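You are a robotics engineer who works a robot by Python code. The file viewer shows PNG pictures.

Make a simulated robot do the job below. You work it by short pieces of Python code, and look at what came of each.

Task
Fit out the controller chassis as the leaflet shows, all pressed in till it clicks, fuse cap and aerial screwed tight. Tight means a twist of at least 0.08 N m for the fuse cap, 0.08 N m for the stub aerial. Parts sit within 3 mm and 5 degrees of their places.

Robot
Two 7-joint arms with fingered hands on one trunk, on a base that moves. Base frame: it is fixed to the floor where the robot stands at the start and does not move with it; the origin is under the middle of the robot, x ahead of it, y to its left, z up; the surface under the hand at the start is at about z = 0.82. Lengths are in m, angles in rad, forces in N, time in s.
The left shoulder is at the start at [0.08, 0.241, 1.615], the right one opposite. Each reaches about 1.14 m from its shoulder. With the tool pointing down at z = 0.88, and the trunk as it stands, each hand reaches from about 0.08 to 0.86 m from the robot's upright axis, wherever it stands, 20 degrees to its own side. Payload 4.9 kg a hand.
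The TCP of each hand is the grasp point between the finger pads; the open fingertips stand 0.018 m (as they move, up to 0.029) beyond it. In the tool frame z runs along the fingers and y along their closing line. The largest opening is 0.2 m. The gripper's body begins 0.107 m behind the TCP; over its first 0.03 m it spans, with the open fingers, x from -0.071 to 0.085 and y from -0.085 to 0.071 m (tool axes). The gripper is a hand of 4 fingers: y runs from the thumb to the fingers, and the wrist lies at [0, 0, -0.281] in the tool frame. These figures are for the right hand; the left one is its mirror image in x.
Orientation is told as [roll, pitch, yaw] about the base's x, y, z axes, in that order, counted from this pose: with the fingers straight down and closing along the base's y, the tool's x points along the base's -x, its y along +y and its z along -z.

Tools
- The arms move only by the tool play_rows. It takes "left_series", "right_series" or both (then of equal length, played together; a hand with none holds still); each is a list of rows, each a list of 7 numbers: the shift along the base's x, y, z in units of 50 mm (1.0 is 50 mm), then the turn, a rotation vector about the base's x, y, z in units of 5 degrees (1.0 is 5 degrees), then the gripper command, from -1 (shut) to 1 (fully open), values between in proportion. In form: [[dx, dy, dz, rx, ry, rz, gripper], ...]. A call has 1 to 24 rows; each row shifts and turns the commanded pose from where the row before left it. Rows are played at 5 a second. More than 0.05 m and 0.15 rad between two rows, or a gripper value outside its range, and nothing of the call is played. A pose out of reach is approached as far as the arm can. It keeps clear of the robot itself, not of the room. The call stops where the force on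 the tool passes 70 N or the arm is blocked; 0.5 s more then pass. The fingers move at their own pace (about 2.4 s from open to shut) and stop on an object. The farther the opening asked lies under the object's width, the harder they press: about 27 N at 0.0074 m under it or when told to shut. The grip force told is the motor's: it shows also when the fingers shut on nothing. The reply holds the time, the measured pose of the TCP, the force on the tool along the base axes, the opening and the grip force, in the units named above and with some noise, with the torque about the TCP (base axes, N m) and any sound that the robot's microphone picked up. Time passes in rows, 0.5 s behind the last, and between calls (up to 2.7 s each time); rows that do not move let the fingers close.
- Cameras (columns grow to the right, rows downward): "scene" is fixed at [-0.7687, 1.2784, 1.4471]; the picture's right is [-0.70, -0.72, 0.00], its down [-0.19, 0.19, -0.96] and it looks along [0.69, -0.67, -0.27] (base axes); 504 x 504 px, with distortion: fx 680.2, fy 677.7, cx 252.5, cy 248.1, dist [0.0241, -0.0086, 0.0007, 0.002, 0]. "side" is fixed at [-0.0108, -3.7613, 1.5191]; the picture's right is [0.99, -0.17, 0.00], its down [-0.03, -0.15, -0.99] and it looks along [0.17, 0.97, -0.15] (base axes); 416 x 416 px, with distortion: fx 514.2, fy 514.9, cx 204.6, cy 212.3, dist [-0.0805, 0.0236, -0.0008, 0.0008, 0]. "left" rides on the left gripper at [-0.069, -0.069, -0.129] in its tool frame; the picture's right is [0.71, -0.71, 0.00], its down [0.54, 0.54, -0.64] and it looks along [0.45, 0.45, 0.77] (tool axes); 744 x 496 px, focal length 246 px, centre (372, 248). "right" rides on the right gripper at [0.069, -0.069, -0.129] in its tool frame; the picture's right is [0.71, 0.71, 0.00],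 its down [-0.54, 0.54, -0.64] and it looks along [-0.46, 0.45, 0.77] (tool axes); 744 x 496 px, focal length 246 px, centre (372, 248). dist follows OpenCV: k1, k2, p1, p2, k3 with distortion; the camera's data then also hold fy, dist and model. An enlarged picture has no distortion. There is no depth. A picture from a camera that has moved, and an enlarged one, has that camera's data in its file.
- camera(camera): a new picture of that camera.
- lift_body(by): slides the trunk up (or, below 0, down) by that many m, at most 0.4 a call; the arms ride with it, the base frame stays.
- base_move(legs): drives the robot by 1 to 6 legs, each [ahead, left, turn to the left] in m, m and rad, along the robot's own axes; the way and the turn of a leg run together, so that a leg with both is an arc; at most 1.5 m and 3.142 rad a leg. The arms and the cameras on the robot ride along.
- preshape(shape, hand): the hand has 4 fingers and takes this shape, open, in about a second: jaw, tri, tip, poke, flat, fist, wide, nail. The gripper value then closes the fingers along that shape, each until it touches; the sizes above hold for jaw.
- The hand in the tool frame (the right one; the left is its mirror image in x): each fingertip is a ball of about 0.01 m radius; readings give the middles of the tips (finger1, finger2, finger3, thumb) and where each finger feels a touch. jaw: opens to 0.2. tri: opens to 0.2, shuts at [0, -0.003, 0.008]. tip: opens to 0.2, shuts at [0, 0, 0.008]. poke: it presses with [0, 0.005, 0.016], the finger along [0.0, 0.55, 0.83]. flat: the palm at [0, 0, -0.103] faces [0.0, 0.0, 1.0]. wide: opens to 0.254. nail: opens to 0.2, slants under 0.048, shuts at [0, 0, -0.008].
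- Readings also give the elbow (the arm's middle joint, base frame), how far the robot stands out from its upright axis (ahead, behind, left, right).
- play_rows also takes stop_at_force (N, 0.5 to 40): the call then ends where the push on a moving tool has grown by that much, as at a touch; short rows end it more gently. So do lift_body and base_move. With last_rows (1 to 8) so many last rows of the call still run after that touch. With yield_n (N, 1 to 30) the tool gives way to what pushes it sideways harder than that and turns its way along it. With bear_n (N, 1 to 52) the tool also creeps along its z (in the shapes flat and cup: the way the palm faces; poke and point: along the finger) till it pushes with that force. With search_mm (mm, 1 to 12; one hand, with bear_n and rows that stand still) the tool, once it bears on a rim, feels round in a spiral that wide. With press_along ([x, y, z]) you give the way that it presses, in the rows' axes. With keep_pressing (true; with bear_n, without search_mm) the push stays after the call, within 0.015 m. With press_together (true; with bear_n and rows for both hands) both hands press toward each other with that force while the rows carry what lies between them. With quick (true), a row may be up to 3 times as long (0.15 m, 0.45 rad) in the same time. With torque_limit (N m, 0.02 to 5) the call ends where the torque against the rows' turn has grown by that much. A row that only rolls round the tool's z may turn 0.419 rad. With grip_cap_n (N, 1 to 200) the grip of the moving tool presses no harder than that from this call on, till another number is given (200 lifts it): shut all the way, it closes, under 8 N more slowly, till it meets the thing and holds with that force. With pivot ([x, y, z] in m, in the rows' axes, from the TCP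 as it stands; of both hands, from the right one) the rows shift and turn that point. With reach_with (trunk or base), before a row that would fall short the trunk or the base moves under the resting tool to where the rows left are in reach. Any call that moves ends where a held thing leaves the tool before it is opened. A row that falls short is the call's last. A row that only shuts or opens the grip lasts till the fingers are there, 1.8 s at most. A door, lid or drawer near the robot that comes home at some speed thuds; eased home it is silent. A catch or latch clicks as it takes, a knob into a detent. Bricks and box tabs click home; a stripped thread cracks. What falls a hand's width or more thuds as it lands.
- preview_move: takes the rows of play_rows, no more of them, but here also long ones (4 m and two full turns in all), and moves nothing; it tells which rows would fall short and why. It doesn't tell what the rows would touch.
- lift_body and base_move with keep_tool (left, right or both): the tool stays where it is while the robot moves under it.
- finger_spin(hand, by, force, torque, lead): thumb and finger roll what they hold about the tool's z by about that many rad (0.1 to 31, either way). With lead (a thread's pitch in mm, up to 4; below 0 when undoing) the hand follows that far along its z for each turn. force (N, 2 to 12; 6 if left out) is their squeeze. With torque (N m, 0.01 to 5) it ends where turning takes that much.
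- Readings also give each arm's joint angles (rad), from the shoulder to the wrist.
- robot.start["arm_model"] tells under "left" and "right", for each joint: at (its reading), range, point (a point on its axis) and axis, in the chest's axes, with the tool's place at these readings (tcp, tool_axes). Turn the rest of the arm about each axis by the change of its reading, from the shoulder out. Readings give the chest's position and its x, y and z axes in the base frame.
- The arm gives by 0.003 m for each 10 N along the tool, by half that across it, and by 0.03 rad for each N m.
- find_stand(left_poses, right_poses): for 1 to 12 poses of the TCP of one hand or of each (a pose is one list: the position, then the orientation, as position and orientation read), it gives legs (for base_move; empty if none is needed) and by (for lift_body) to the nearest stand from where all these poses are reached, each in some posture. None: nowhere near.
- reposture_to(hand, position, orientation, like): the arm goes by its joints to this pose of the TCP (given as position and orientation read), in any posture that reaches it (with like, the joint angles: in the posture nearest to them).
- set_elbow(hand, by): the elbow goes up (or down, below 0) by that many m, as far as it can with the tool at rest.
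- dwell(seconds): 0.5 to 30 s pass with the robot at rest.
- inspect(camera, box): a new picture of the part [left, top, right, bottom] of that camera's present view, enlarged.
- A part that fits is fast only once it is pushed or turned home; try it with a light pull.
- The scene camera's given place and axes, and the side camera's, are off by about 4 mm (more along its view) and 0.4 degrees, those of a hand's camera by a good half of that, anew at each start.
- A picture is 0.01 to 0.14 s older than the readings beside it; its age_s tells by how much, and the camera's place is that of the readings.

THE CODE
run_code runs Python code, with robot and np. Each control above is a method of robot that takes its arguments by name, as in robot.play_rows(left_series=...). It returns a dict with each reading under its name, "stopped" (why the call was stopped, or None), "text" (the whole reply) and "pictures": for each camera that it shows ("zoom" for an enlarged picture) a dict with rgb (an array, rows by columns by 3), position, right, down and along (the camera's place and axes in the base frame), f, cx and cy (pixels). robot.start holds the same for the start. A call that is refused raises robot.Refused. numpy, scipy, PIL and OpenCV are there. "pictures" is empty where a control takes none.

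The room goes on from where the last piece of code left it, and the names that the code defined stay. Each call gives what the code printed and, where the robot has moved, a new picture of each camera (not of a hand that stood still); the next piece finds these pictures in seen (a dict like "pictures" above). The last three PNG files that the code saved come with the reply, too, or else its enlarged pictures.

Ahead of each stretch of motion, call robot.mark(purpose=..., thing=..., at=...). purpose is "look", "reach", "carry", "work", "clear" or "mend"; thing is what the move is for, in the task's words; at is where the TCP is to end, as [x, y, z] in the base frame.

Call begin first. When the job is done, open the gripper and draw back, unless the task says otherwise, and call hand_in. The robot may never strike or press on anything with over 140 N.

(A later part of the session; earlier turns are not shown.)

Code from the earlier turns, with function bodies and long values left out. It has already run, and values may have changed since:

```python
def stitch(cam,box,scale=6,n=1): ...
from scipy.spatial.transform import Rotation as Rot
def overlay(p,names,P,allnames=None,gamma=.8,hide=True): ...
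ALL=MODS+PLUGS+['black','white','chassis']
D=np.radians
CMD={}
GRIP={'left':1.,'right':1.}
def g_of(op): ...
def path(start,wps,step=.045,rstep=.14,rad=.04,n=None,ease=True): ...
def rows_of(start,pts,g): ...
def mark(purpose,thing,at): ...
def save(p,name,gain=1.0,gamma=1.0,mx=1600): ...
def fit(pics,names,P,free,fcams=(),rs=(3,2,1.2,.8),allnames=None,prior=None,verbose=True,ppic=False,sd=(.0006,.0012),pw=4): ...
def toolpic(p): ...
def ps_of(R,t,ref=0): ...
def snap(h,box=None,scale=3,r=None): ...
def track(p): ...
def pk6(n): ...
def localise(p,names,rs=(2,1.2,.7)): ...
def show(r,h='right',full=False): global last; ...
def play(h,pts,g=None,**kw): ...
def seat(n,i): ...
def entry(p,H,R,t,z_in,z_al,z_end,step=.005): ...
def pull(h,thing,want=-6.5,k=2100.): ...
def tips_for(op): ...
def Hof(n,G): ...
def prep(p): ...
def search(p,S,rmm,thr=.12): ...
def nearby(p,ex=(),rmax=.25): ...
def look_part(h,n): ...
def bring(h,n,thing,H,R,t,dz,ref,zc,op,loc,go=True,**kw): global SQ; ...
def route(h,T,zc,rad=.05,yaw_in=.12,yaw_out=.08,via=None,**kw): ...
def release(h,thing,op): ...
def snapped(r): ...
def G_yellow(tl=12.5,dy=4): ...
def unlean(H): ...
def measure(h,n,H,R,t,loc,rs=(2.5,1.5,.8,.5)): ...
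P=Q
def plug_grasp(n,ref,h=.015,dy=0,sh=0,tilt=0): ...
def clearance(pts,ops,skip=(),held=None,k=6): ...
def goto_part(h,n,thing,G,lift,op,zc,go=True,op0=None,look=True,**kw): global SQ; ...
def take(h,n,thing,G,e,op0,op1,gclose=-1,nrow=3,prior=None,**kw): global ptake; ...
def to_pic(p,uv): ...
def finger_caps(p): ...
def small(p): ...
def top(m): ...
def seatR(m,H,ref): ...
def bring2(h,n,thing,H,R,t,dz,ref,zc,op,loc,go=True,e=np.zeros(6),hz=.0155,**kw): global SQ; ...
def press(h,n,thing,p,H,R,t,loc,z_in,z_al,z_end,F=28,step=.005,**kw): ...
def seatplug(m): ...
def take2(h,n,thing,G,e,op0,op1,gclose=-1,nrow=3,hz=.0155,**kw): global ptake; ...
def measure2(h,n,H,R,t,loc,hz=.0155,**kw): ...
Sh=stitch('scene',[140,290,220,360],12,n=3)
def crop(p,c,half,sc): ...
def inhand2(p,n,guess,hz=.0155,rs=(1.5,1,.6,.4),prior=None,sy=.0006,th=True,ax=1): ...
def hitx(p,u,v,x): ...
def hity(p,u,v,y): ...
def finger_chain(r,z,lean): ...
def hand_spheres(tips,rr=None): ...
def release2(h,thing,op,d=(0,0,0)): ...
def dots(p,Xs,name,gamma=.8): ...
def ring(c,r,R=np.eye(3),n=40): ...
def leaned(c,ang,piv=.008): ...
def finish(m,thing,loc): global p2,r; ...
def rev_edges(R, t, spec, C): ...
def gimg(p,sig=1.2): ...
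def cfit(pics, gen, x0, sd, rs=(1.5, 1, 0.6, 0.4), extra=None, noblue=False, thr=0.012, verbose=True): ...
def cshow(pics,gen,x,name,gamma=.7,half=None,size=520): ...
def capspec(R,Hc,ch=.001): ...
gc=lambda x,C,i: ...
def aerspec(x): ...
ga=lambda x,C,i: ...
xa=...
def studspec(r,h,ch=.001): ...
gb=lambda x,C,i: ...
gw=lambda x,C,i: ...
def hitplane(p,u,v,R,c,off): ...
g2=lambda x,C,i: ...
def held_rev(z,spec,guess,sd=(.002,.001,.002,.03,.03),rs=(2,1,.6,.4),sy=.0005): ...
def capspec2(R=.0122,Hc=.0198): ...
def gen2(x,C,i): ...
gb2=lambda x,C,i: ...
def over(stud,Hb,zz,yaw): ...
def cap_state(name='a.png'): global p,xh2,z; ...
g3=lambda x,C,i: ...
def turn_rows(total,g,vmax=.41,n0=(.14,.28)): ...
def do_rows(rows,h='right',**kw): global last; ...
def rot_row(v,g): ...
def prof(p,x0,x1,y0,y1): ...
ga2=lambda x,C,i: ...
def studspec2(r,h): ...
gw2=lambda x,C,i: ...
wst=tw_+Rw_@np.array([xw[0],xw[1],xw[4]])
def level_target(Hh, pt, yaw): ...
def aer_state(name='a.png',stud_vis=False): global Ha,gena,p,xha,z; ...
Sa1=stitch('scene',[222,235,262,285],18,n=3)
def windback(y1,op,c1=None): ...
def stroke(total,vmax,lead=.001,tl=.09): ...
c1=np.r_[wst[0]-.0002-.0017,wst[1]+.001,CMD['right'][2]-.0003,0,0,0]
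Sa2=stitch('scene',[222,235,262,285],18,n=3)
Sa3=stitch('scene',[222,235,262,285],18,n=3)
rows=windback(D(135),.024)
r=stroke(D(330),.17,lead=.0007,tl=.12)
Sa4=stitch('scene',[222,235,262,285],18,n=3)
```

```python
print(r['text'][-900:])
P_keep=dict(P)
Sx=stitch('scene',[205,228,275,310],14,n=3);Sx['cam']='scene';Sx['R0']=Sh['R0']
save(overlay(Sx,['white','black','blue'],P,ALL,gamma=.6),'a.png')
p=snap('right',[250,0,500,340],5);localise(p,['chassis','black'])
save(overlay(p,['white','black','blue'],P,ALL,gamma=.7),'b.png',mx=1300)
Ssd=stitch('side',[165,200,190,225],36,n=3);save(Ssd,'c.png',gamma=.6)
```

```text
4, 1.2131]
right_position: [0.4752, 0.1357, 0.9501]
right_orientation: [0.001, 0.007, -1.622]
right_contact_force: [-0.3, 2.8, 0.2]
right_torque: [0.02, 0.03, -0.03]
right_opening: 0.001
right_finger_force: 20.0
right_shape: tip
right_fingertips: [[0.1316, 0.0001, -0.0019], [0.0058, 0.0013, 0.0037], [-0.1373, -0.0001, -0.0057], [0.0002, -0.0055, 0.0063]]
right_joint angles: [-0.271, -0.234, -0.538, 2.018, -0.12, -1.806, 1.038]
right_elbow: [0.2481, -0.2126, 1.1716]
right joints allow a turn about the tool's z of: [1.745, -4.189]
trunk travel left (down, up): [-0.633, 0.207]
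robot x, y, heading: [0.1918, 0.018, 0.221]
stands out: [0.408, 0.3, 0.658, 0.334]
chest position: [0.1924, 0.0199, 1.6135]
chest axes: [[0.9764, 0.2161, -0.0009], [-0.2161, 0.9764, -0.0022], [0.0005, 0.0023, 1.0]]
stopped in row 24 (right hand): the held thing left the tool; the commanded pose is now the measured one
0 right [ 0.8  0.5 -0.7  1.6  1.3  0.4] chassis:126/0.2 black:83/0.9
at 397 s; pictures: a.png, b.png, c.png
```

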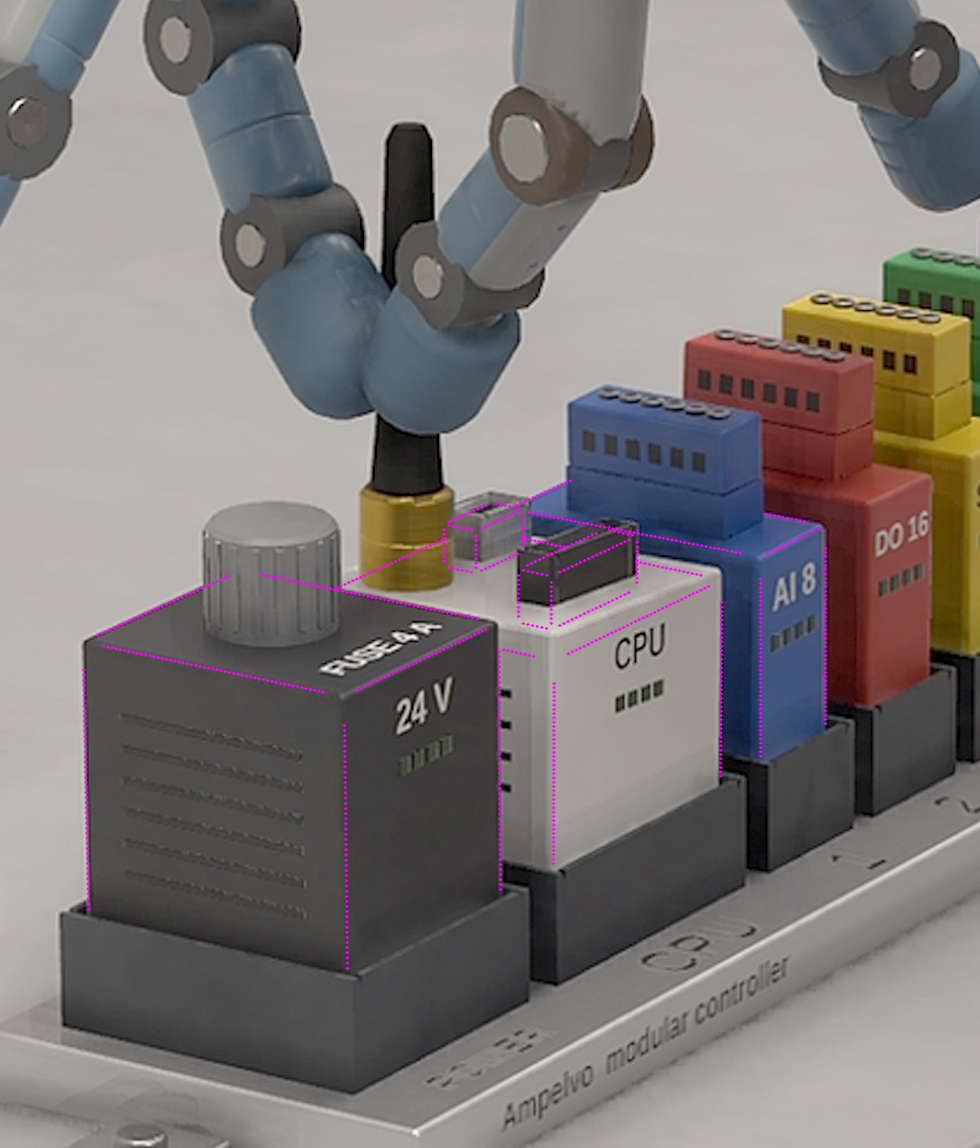

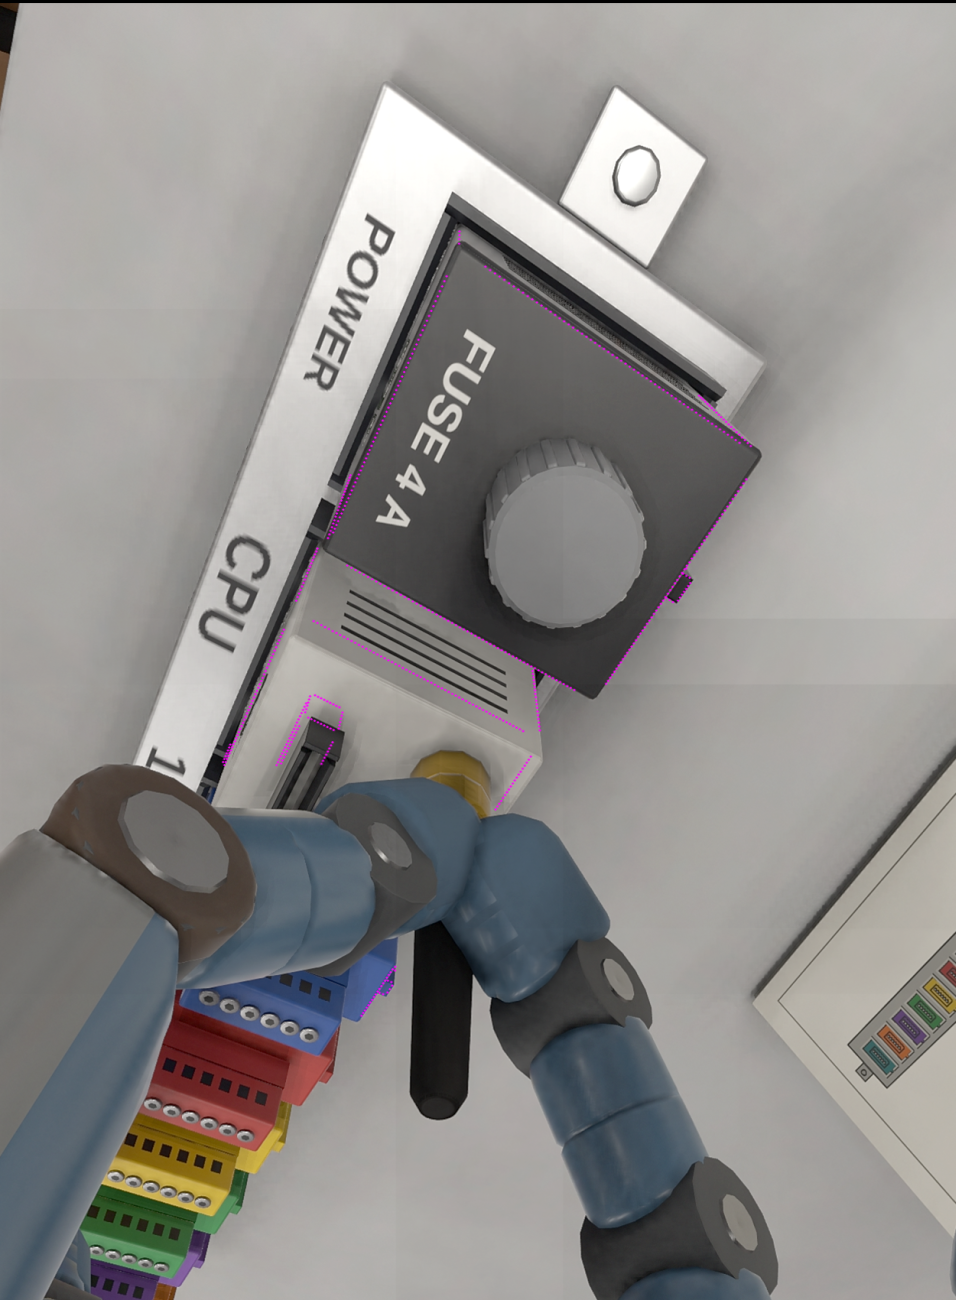

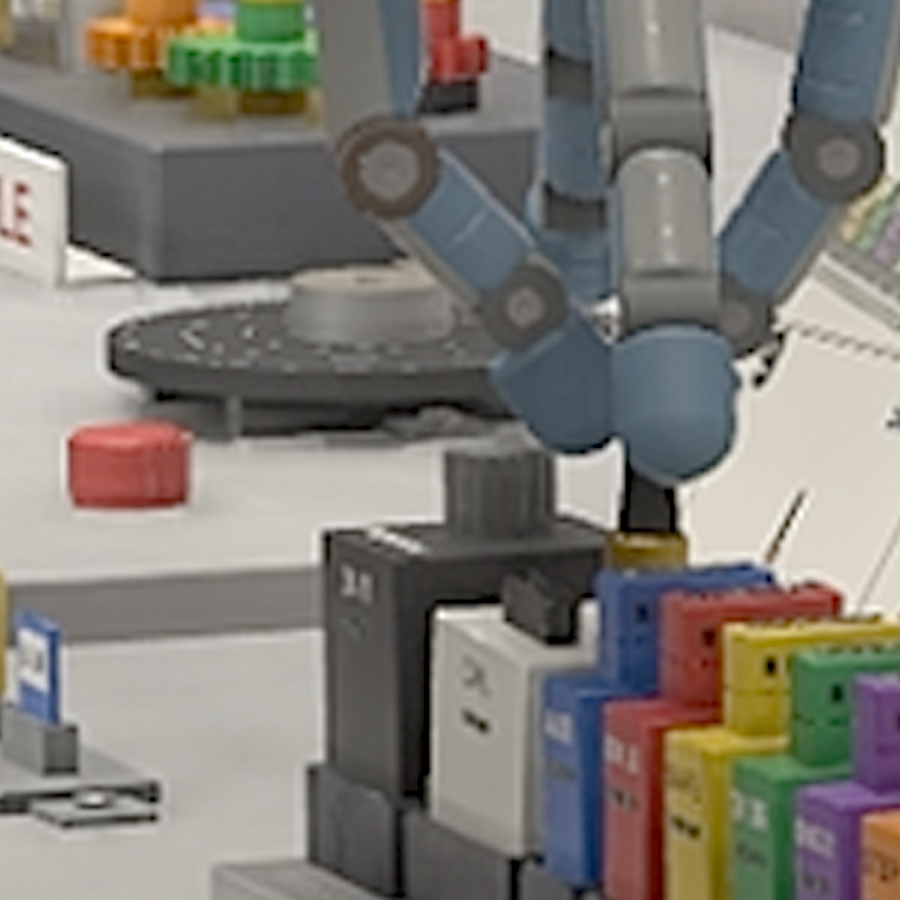

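```python
CMD['right']=np.r_[r['right_position'],r['right_orientation']]
mark('mend','white CPU module',wst+[0,0,.04])
r=do_rows([rot_row(0,g_of(.034))])
Sx=stitch('scene',[205,228,275,310],14,n=3);Sx['cam']='scene';Sx['R0']=Sh['R0']
save(overlay(Sx,['white','black','blue'],P,ALL,gamma=.6),'a.png')
p=snap('right',[250,0,500,340],5);localise(p,['chassis','black'])
save(overlay(p,['white','black','blue'],P,ALL,gamma=.7),'b.png',mx=1300)
z=snap('right',[310,140,440,320],8);z['d']=p['d'];z['T']=p['T']
ga3=lambda x,C,i: rev_edges(Rot.from_rotvec([x[3],x[4],0]).as_matrix(),np.array(x[:3]),aerspec(xa[2:]),C)
xw3=cfit([z],ga3,np.r_[wst+[.001,-.002,.002],.03,.01],[.003,.003,.003,.04,.04],rs=(4,3,2,1,.6,.4),noblue=True);print(((xw3[:3]-wst)*1000).round(1),np.degrees(xw3[3:]).round(2))
cshow([z],ga3,xw3,'c.png',size=700)
```

```text
t 397.6 | pos [0.476  0.1352 0.95  ] ori [  0.11   0.23 -92.7 ] F [0.1, -0.3, 0.7] meanF [-0.56, 1.56, -0.4] T [-0.02, -0.01, -0.01] open 0.0344 grip 0.0
    j [-0.271, -0.232, -0.536, 2.018, -0.12, -1.806, 1.031] tips [[0.1457, -0.0001, -0.013], [0.0004, 0.0292, 0.0081], [-0.1463, 0.0005, -0.0131], [-0.0003, -0.0269, 0.0078]]
0 right [-0.4  1.5 -0.8  1.1 -0.4  0.9] chassis:125/0.2 black:83/1.0
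n/rms mm [(68, 0.08)]
[ 2.3 -2.4  3.2] [2.82 1.71]
at 398 s; pictures: scene, right, side, a.png, b.png, c.png
```

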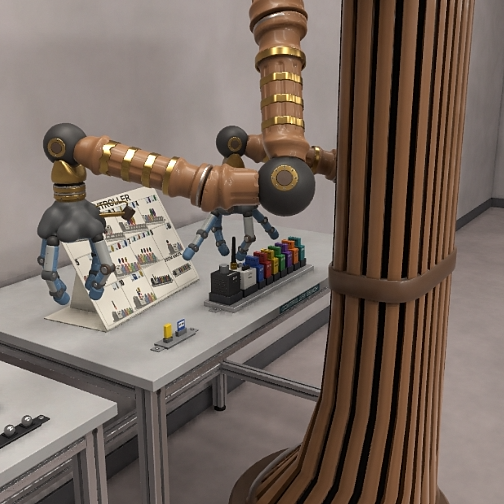

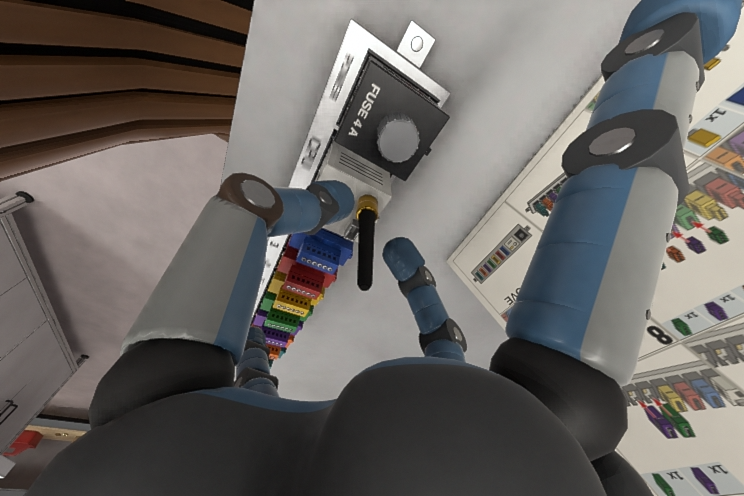

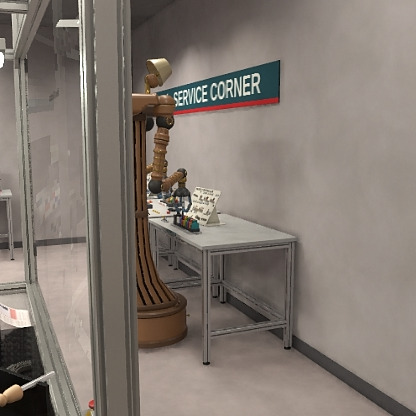

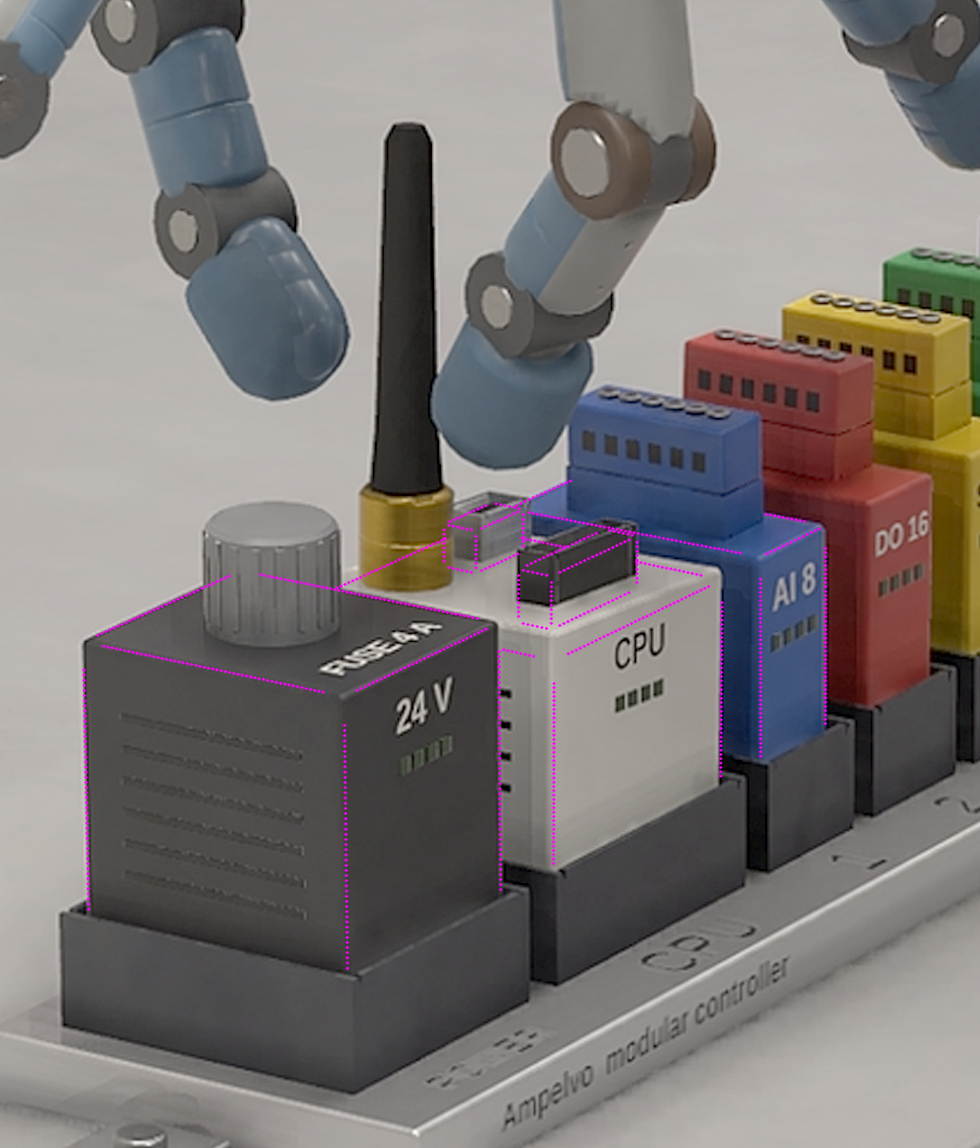

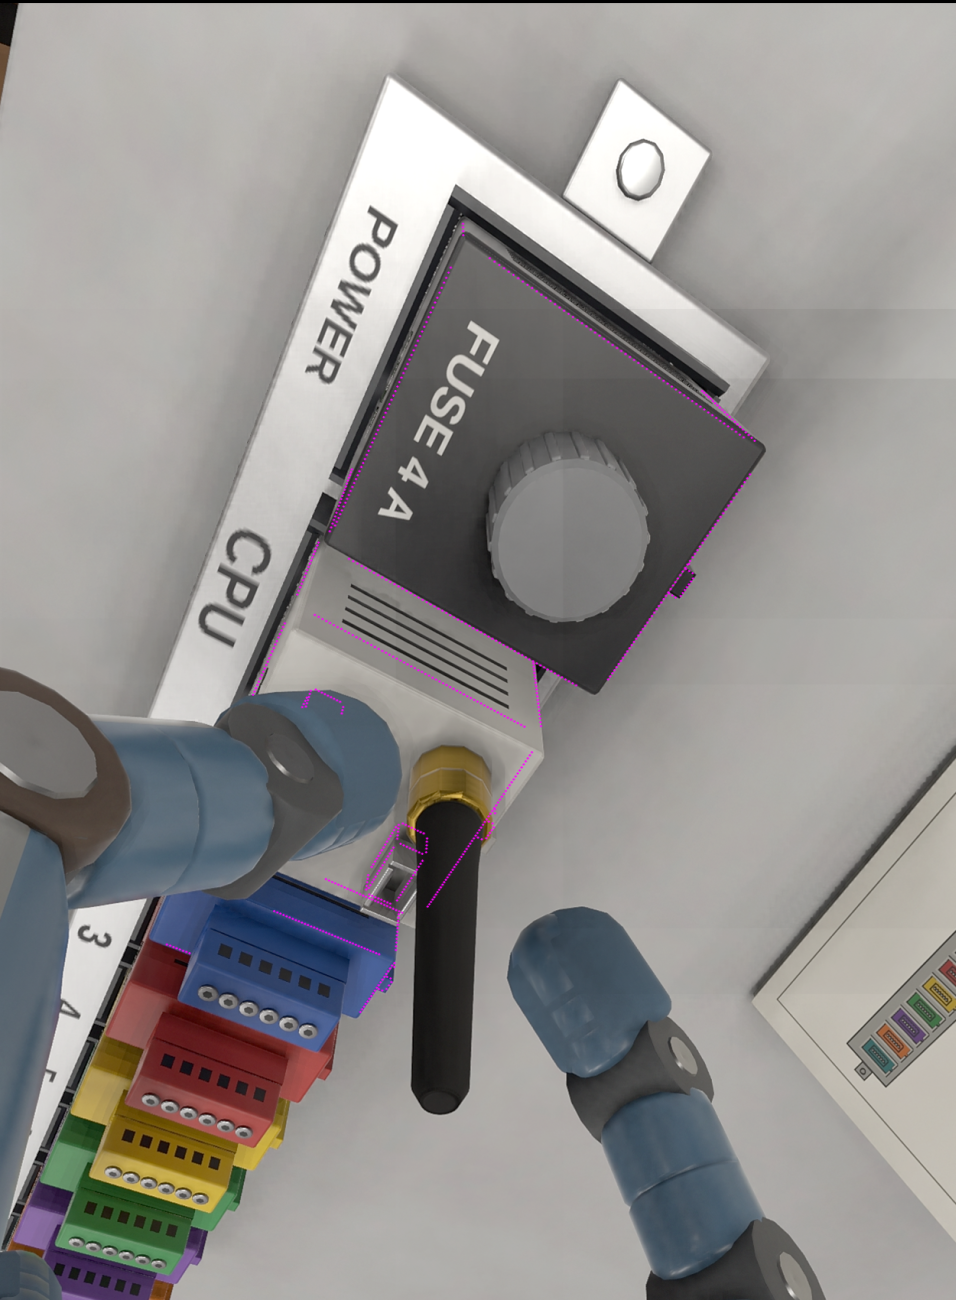

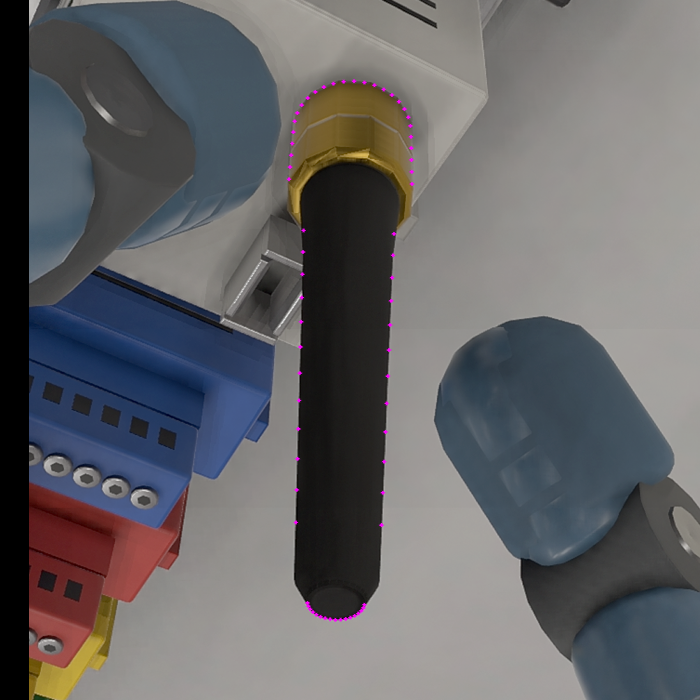

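```python
Rt,tt=toolpic(p);e=ps_of(Rt,tt,CMD['right'][5])-CMD['right'];print(e.round(4))
axv=Rot.from_rotvec([xw3[3],xw3[4],0]).as_matrix()[:,2];rodat=lambda h: xw3[:3]+axv*h
c1=np.r_[rodat(.04)[:2]-e[:2],CMD['right'][2]+.002,0,0,D(-22)]
pts=path(CMD['right'],[c1],rstep=.145)
SQ=False;clearance(pts,.034,skip=['aerial','aerialbase'],k=4)
def jaw_clear(pts,ops,skip=('aerial','aerialbase'),k=5):
    global tips_for
    keep=tips_for
    try:
        tips_for=lambda op:[[0,op/2+.01,.008],[0,-op/2-.01,.008],[op/2+.01,0,.008],[-op/2-.01,0,.008]]
        for op in ops: clearance(pts,op,skip=skip,k=k)
    finally: tips_for=keep
jaw_clear([c1],[.2,.14,.1,.06,.03]);jaw_clear([c1-[0,0,.016,0,0,-D(y)] for y in(0,-30,-60,-90)],[.03,.006])
r=play('right',pts,g=g_of(.034))
r=robot.preshape(shape='jaw',hand='right');show(r,'right');GRIP['right']=1
r=do_rows([rot_row(0,g_of(.032))])
p=snap('right',[200,0,550,340],4);localise(p,['chassis','black'])
save(overlay(p,['white','black','blue'],P,ALL,gamma=.7),'b.png',mx=1200)
Rt,tt=toolpic(p);print('tool - rod at h .032',((tt-[0,0,.008]-rodat(.032))*1000).round(1))
```

```text
[ 0.0014 -0.0022  0.0011  0.0017 -0.0003  0.0039]
clearance mm: [('cap', 20, 9.0), ('white', 24, 1.75), ('black', 26, 9.0), ('pyellow', 32, 0.0)]
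clearance mm: [('pred', 29, 0.0), ('pblue', 32, 0.0), ('red', 40, 0.0), ('blue', 41, 0.0), ('black', 47, 0.0)]
clearance mm: [('pblue', 17, 0.0), ('black', 30, 0.0), ('blue', 31, 0.0), ('pred', 32, 0.0), ('cap', 34, 0.0)]
clearance mm: [('pblue', 16, 0.0), ('cap', 21, 0.0), ('black', 25, 0.0), ('blue', 31, 0.0), ('white', 32, 0.0)]
clearance mm: [('cap', 18, 0.0), ('black', 25, 0.0), ('pblue', 26, 0.0), ('white', 26, 0.0), ('blue', 39, 0.0)]
clearance mm: [('cap', 21, 0.0), ('black', 26, 0.0), ('white', 28, 0.0), ('pblue', 36, 0.0), ('blue', 47, 0.0)]
clearance mm: [('cap', 7, 1.75), ('white', 10, 1.75), ('black', 10, 1.75), ('pblue', 24, 1.75), ('blue', 32, 1.75)]
clearance mm: [('white', 12, 1.75), ('cap', 15, 1.75), ('black', 17, 1.75), ('pblue', 32, 1.75), ('blue', 41, 1.75)]
t 400.1 | pos [0.4791 0.1286 0.9519] ori [ -0.06  -0.17 -21.6 ] F [0.2, -0.1, -0.2] meanF None T [-0.02, 0.03, 0.03] open 0.033 grip 0.2
    err mm [ 0.2 -0.6 -0.2] j [-0.454, -0.216, -0.377, 2.026, -0.084, -1.822, -0.175] side [0.1457, -0.0001, -0.013] [-0.1463, 0.0005, -0.0131]
t 401.0 | pos [0.4791 0.1286 0.9519] ori [ -0.06  -0.17 -21.72] F [-0.4, 0.3, -0.9] meanF None T [-0.02, -0.02, -0.02] open 0.191 grip 0.0
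t 404.5 | pos [0.4792 0.1286 0.9519] ori [ -0.06  -0.17 -21.72] F [-0.2, -0.1, -0.7] meanF [0.05, 0.01, -0.02] T [0.03, 0.0, 0.0] open 0.0327 grip 0.0
    j [-0.454, -0.216, -0.377, 2.026, -0.084, -1.822, -0.171] tips [[0.0242, 0.0002, 0.0081], [0.0, 0.0253, 0.0077], [-0.0253, 0.0009, 0.0081], [-0.0002, -0.0264, 0.0081]]
0 right [ 0.2  0.3  0.   0.9  0.9 -0.3] chassis:229/0.3 black:39/2.1
tool - rod at h .032 [ 0.3  0.3 10.4]
at 405 s; pictures: scene, right, side, b.png
```

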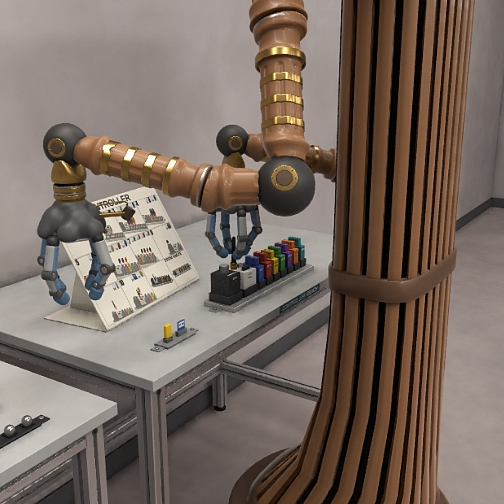

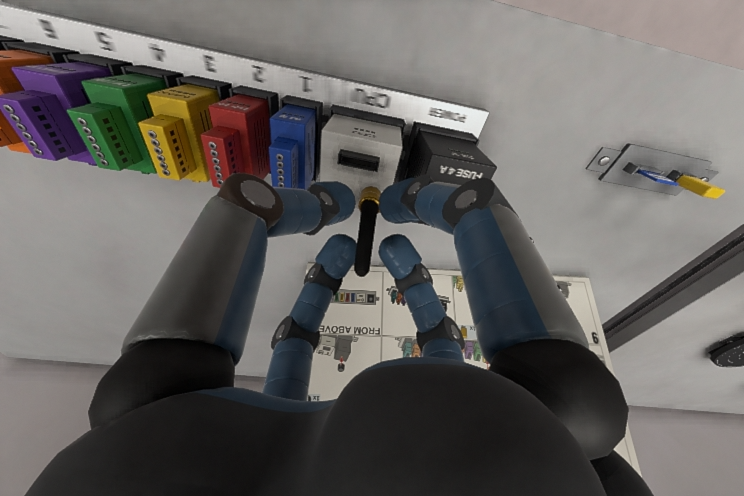

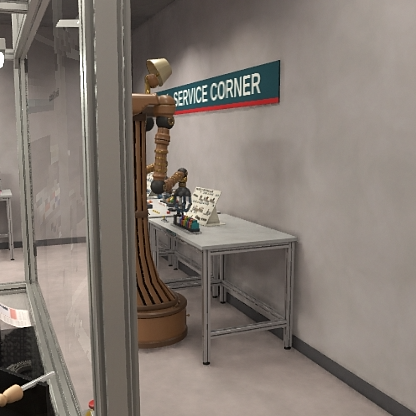

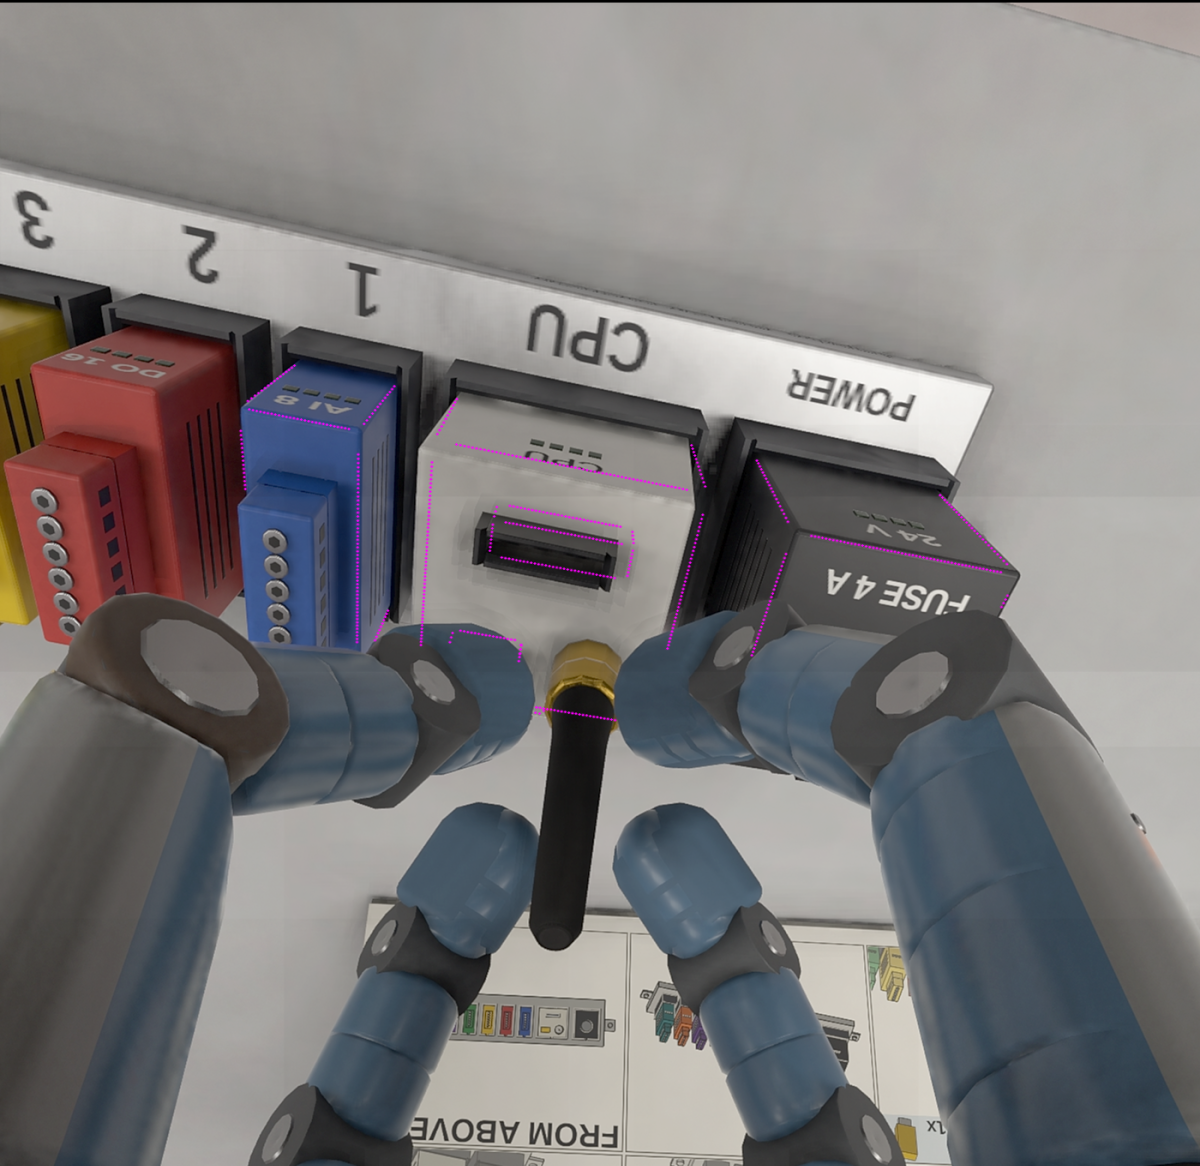

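```python
c=CMD['right']+[-.0003,-.0003,-.0104,0,0,0]
r=play('right',[(c+CMD['right'])/2,c,c],g=[g_of(.026),g_of(.022),-1],grip_cap_n=12)
print(r['right_fingertips'],r['right_touch'])
p=snap('right',[200,0,550,340],4);localise(p,['chassis','black'])
Rt,tt=toolpic(p);print('tool - stud',((tt-wst)*1000).round(1))
Sx=stitch('scene',[205,228,275,310],14,n=2);Sx['cam']='scene';Sx['R0']=Sh['R0']
save(overlay(Sx,['white'],P,ALL,gamma=.6),'a.png')
```

```text
t 406.6 | pos [0.4786 0.1276 0.9413] ori [ -0.06  -0.17 -21.72] F [0.3, -0.2, -0.5] meanF None T [0.01, -0.02, 0.02] open 0.0077 grip 12.3
    > right_touch: [[0.0055, -0.0002, 0.0089], [0.0004, 0.0065, 0.0072], [-0.0067, -0.0006, 0.0094], [-0.0009, -0.0063, 0.0079]]
    err mm [-0.  -1.3 -0.4] j [-0.454, -0.222, -0.375, 2.005, -0.086, -1.796, -0.173] side [0.0136, 0.0003, 0.008] [-0.0141, -0.0003, 0.0086]
[[0.0136, 0.0003, 0.008], [0.0004, 0.0142, 0.0082], [-0.0141, -0.0003, 0.0086], [0.0004, -0.0132, 0.0078]] [[0.0055, -0.0002, 0.0089], [0.0004, 0.0065, 0.0072], [-0.0067, -0.0006, 0.0094], [-0.0009, -0.0063, 0.0079]]
0 right [-0.6 -0.8  1.4  1.1  0.5 -0.5] chassis:231/0.3 black:46/1.7
tool - stud [ 2.9 -4.1 43.4]
at 407 s; pictures: scene, right, side, a.png
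```

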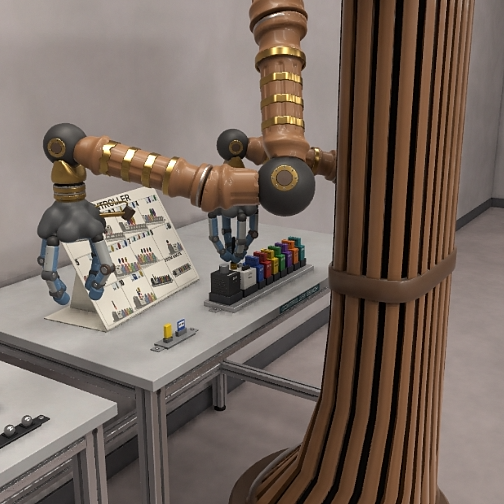

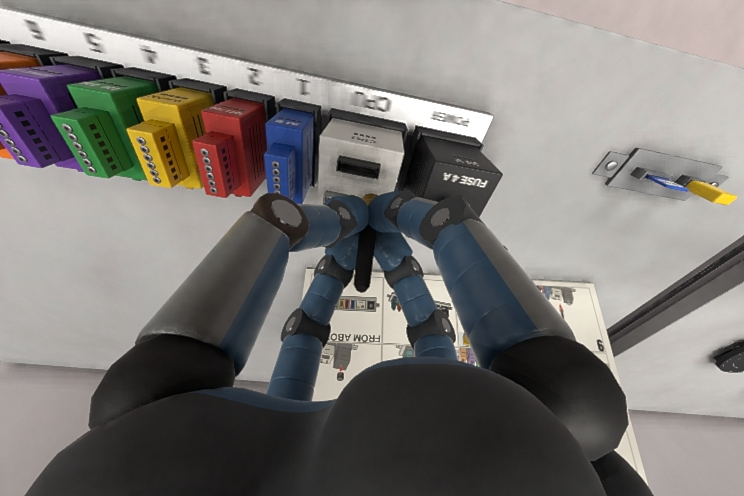

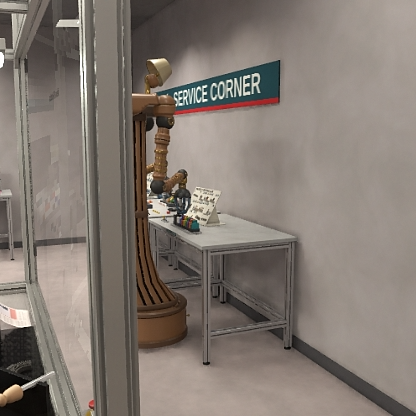

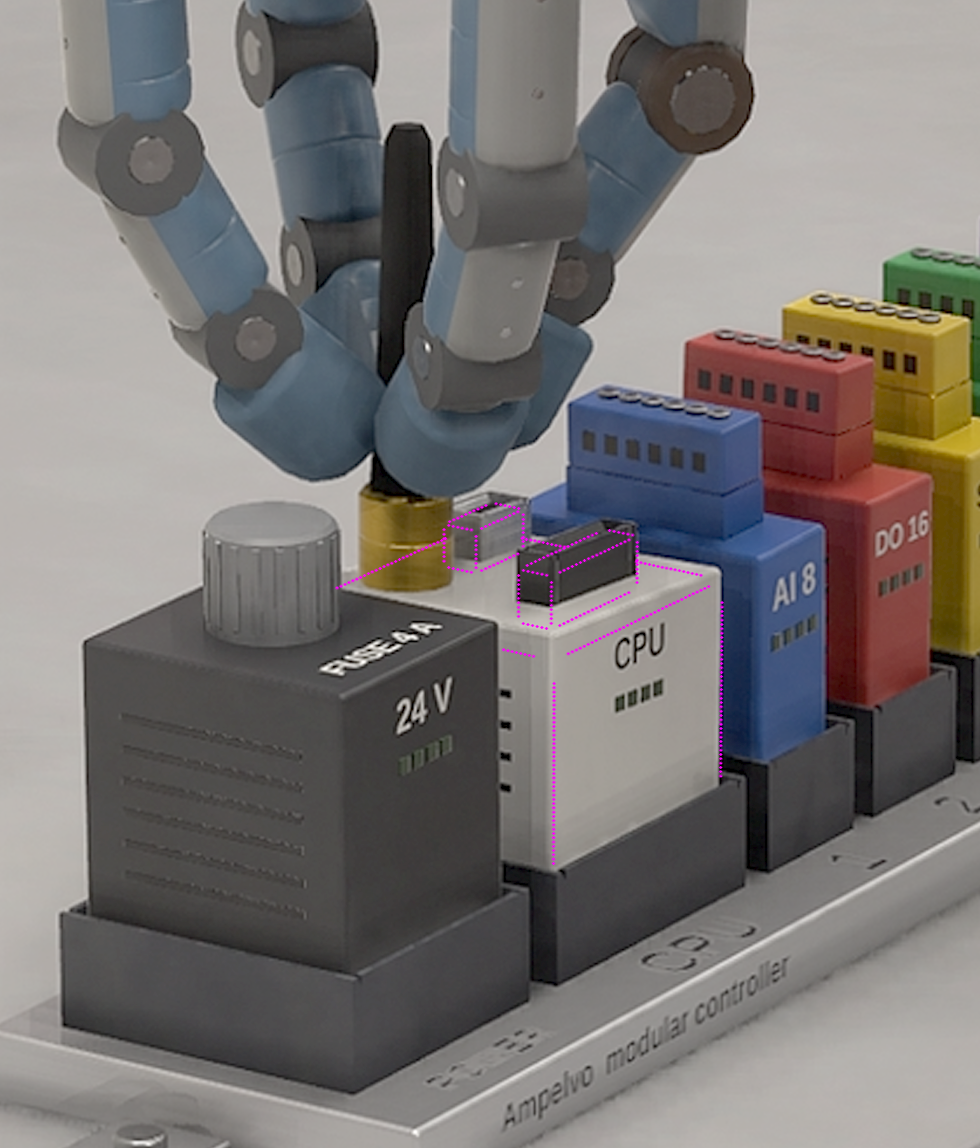

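```python
c=CMD['right'].copy();d=np.array([-.0029,.0041,0,0,0,0])
pts=[c+d*.5+[0,0,-.001,0,0,0],c+d+[0,0,-.0025,0,0,0],c+d+[0,0,-.005,0,0,0],c+d+[0,0,-.0075,0,0,0],c+d+[0,0,-.010,0,0,0]]
mark('mend','white CPU module',wst+[0,0,.040])
r=play('right',pts+[pts[-1]],stop_at_force=22);print(snapped(r),r['stopped'],r['right_fingertips'])
p=snap('right',[200,0,550,340],4);localise(p,['chassis','black'])
Rt,tt=toolpic(p);print('tool - stud',((tt-wst)*1000).round(1))
save(overlay(p,['white'],P,ALL,gamma=.7)[200:900,300:1100],'b.png',mx=1200)
Sx=stitch('scene',[205,228,275,310],14,n=2);Sx['cam']='scene';Sx['R0']=Sh['R0']
save(overlay(Sx,['white'],P,ALL,gamma=.6),'a.png')
```

```text
t 407.9 | pos [0.4767 0.1317 0.9374] ori [  0.23  -0.46 -21.77] F [2.0, 0.8, 17.1] meanF None T [-0.07, -0.05, -0.05] open 0.0082 grip 11.9
    > right_touch: [[0.0055, -0.0008, 0.0078], [-0.0004, 0.0073, 0.0081], [-0.0075, 0.0006, 0.0077], [-0.0011, -0.0062, 0.0084]]
    err mm [ 1.  -1.3  5.7] j [-0.457, -0.218, -0.382, 1.991, -0.087, -1.782, -0.161] side [0.0136, 0.0003, 0.008] [-0.0132, -0.0005, 0.0082]
False None [[0.0136, 0.0003, 0.008], [0.0, 0.0137, 0.0069], [-0.0132, -0.0005, 0.0082], [-0.0003, -0.012, 0.0064]]
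0 right [ 0.2  0.5  0.5  0.1  1.  -0.1] chassis:227/0.2 black:44/2.0
tool - stud [ 1.2  0.2 39.5]
at 408 s; pictures: scene, right, side, b.png, a.png
```

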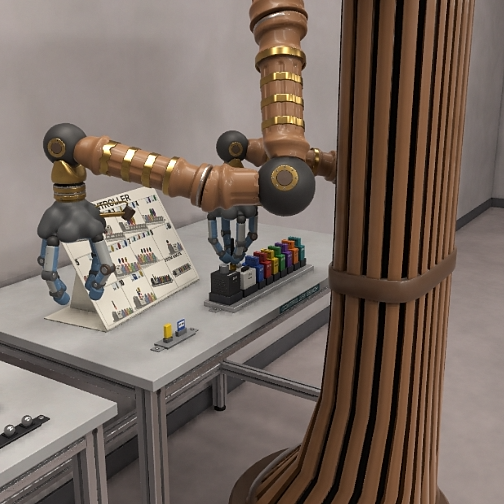

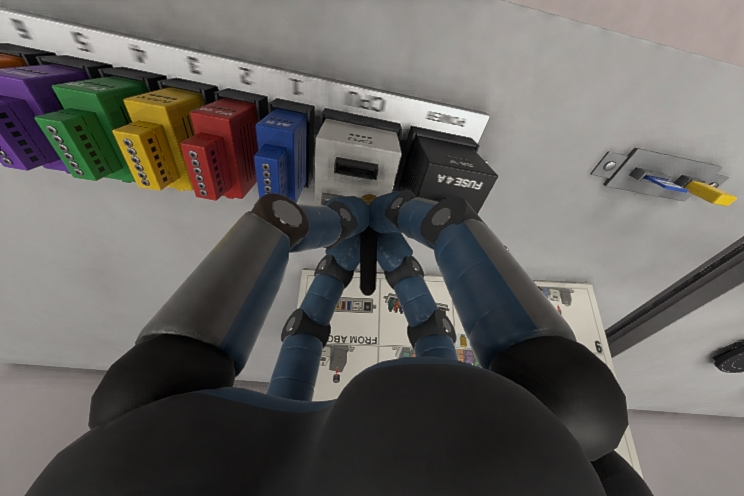

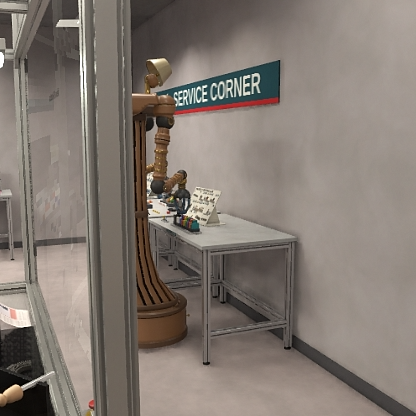

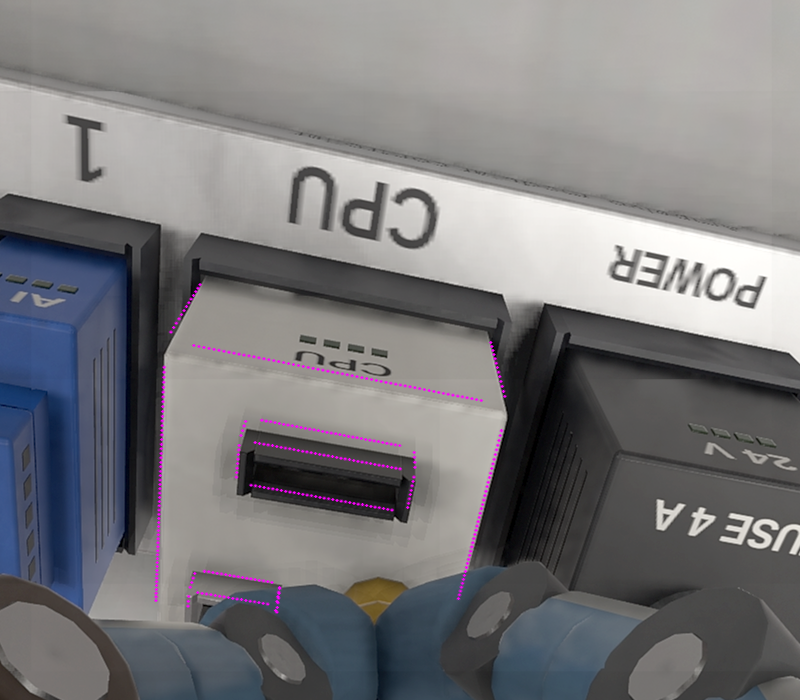

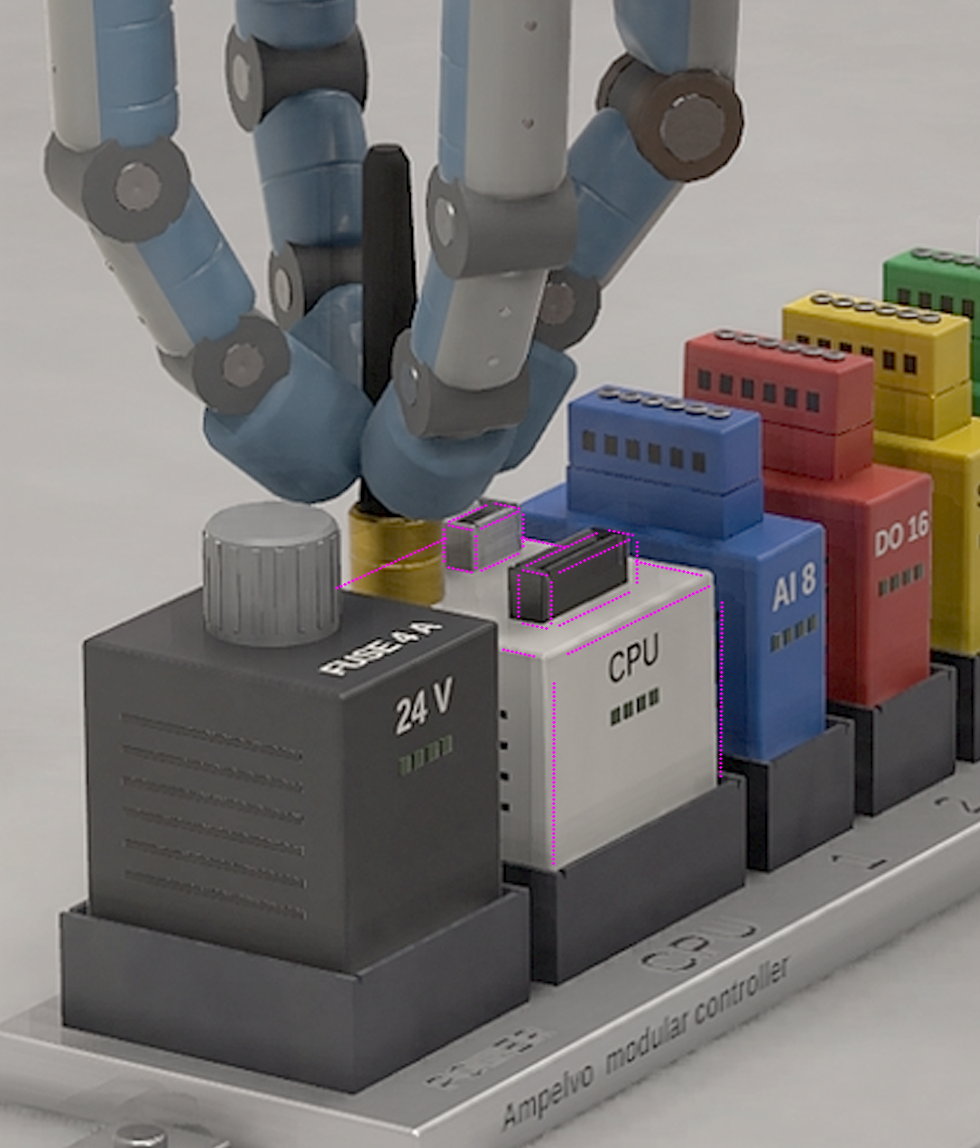

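```python
for k in ['g']: Sx.pop(k,None)
Pw0={k:P[k] for k in pk6('white')};print({k:round(float(v),4) for k,v in Pw0.items()})
def fitwhite(pics,rs=(3,2,1,.6)):
    Q=fit(pics,['white'],P,pk6('white'),rs=rs,allnames=ALL,prior={'white.x':.001,'white.y':.001,'white.a':.02,'white.z':.003,'white.r':.05,'white.p':.05})
    print({k:round(float(Q[k]*(1000 if k[-1] in 'xyz' else 57.3)),2) for k in pk6('white')});Q2=dict(P);Q2.update(Q);return Q2
Q=fitwhite([p]);Q=fitwhite([p,Sx])
save(overlay(p,['white'],Q,ALL,gamma=.7)[200:900,300:1100],'b.png',mx=1200)
save(overlay(Sx,['white','black'],Q,ALL,gamma=.6),'a.png')
```

```text
{'white.x': -0.0003, 'white.y': -0.07, 'white.z': 0.0144, 'white.r': 0.0022, 'white.p': -0.0086, 'white.a': -0.0003}
0 right [ 0.2  0.5  0.5  0.1  1.  -0.1] white:121/0.3
{'white.x': -0.54, 'white.y': -69.94, 'white.z': 14.99, 'white.r': -0.25, 'white.p': 1.01, 'white.a': 0.6}
0 right [ 0.2  0.5  0.5  0.1  1.  -0.1] white:119/0.5
1 scene [] white:135/1.3
{'white.x': -0.27, 'white.y': -70.0, 'white.z': 14.79, 'white.r': -0.26, 'white.p': 0.89, 'white.a': 0.21}
at 408 s; pictures: b.png, a.png
```

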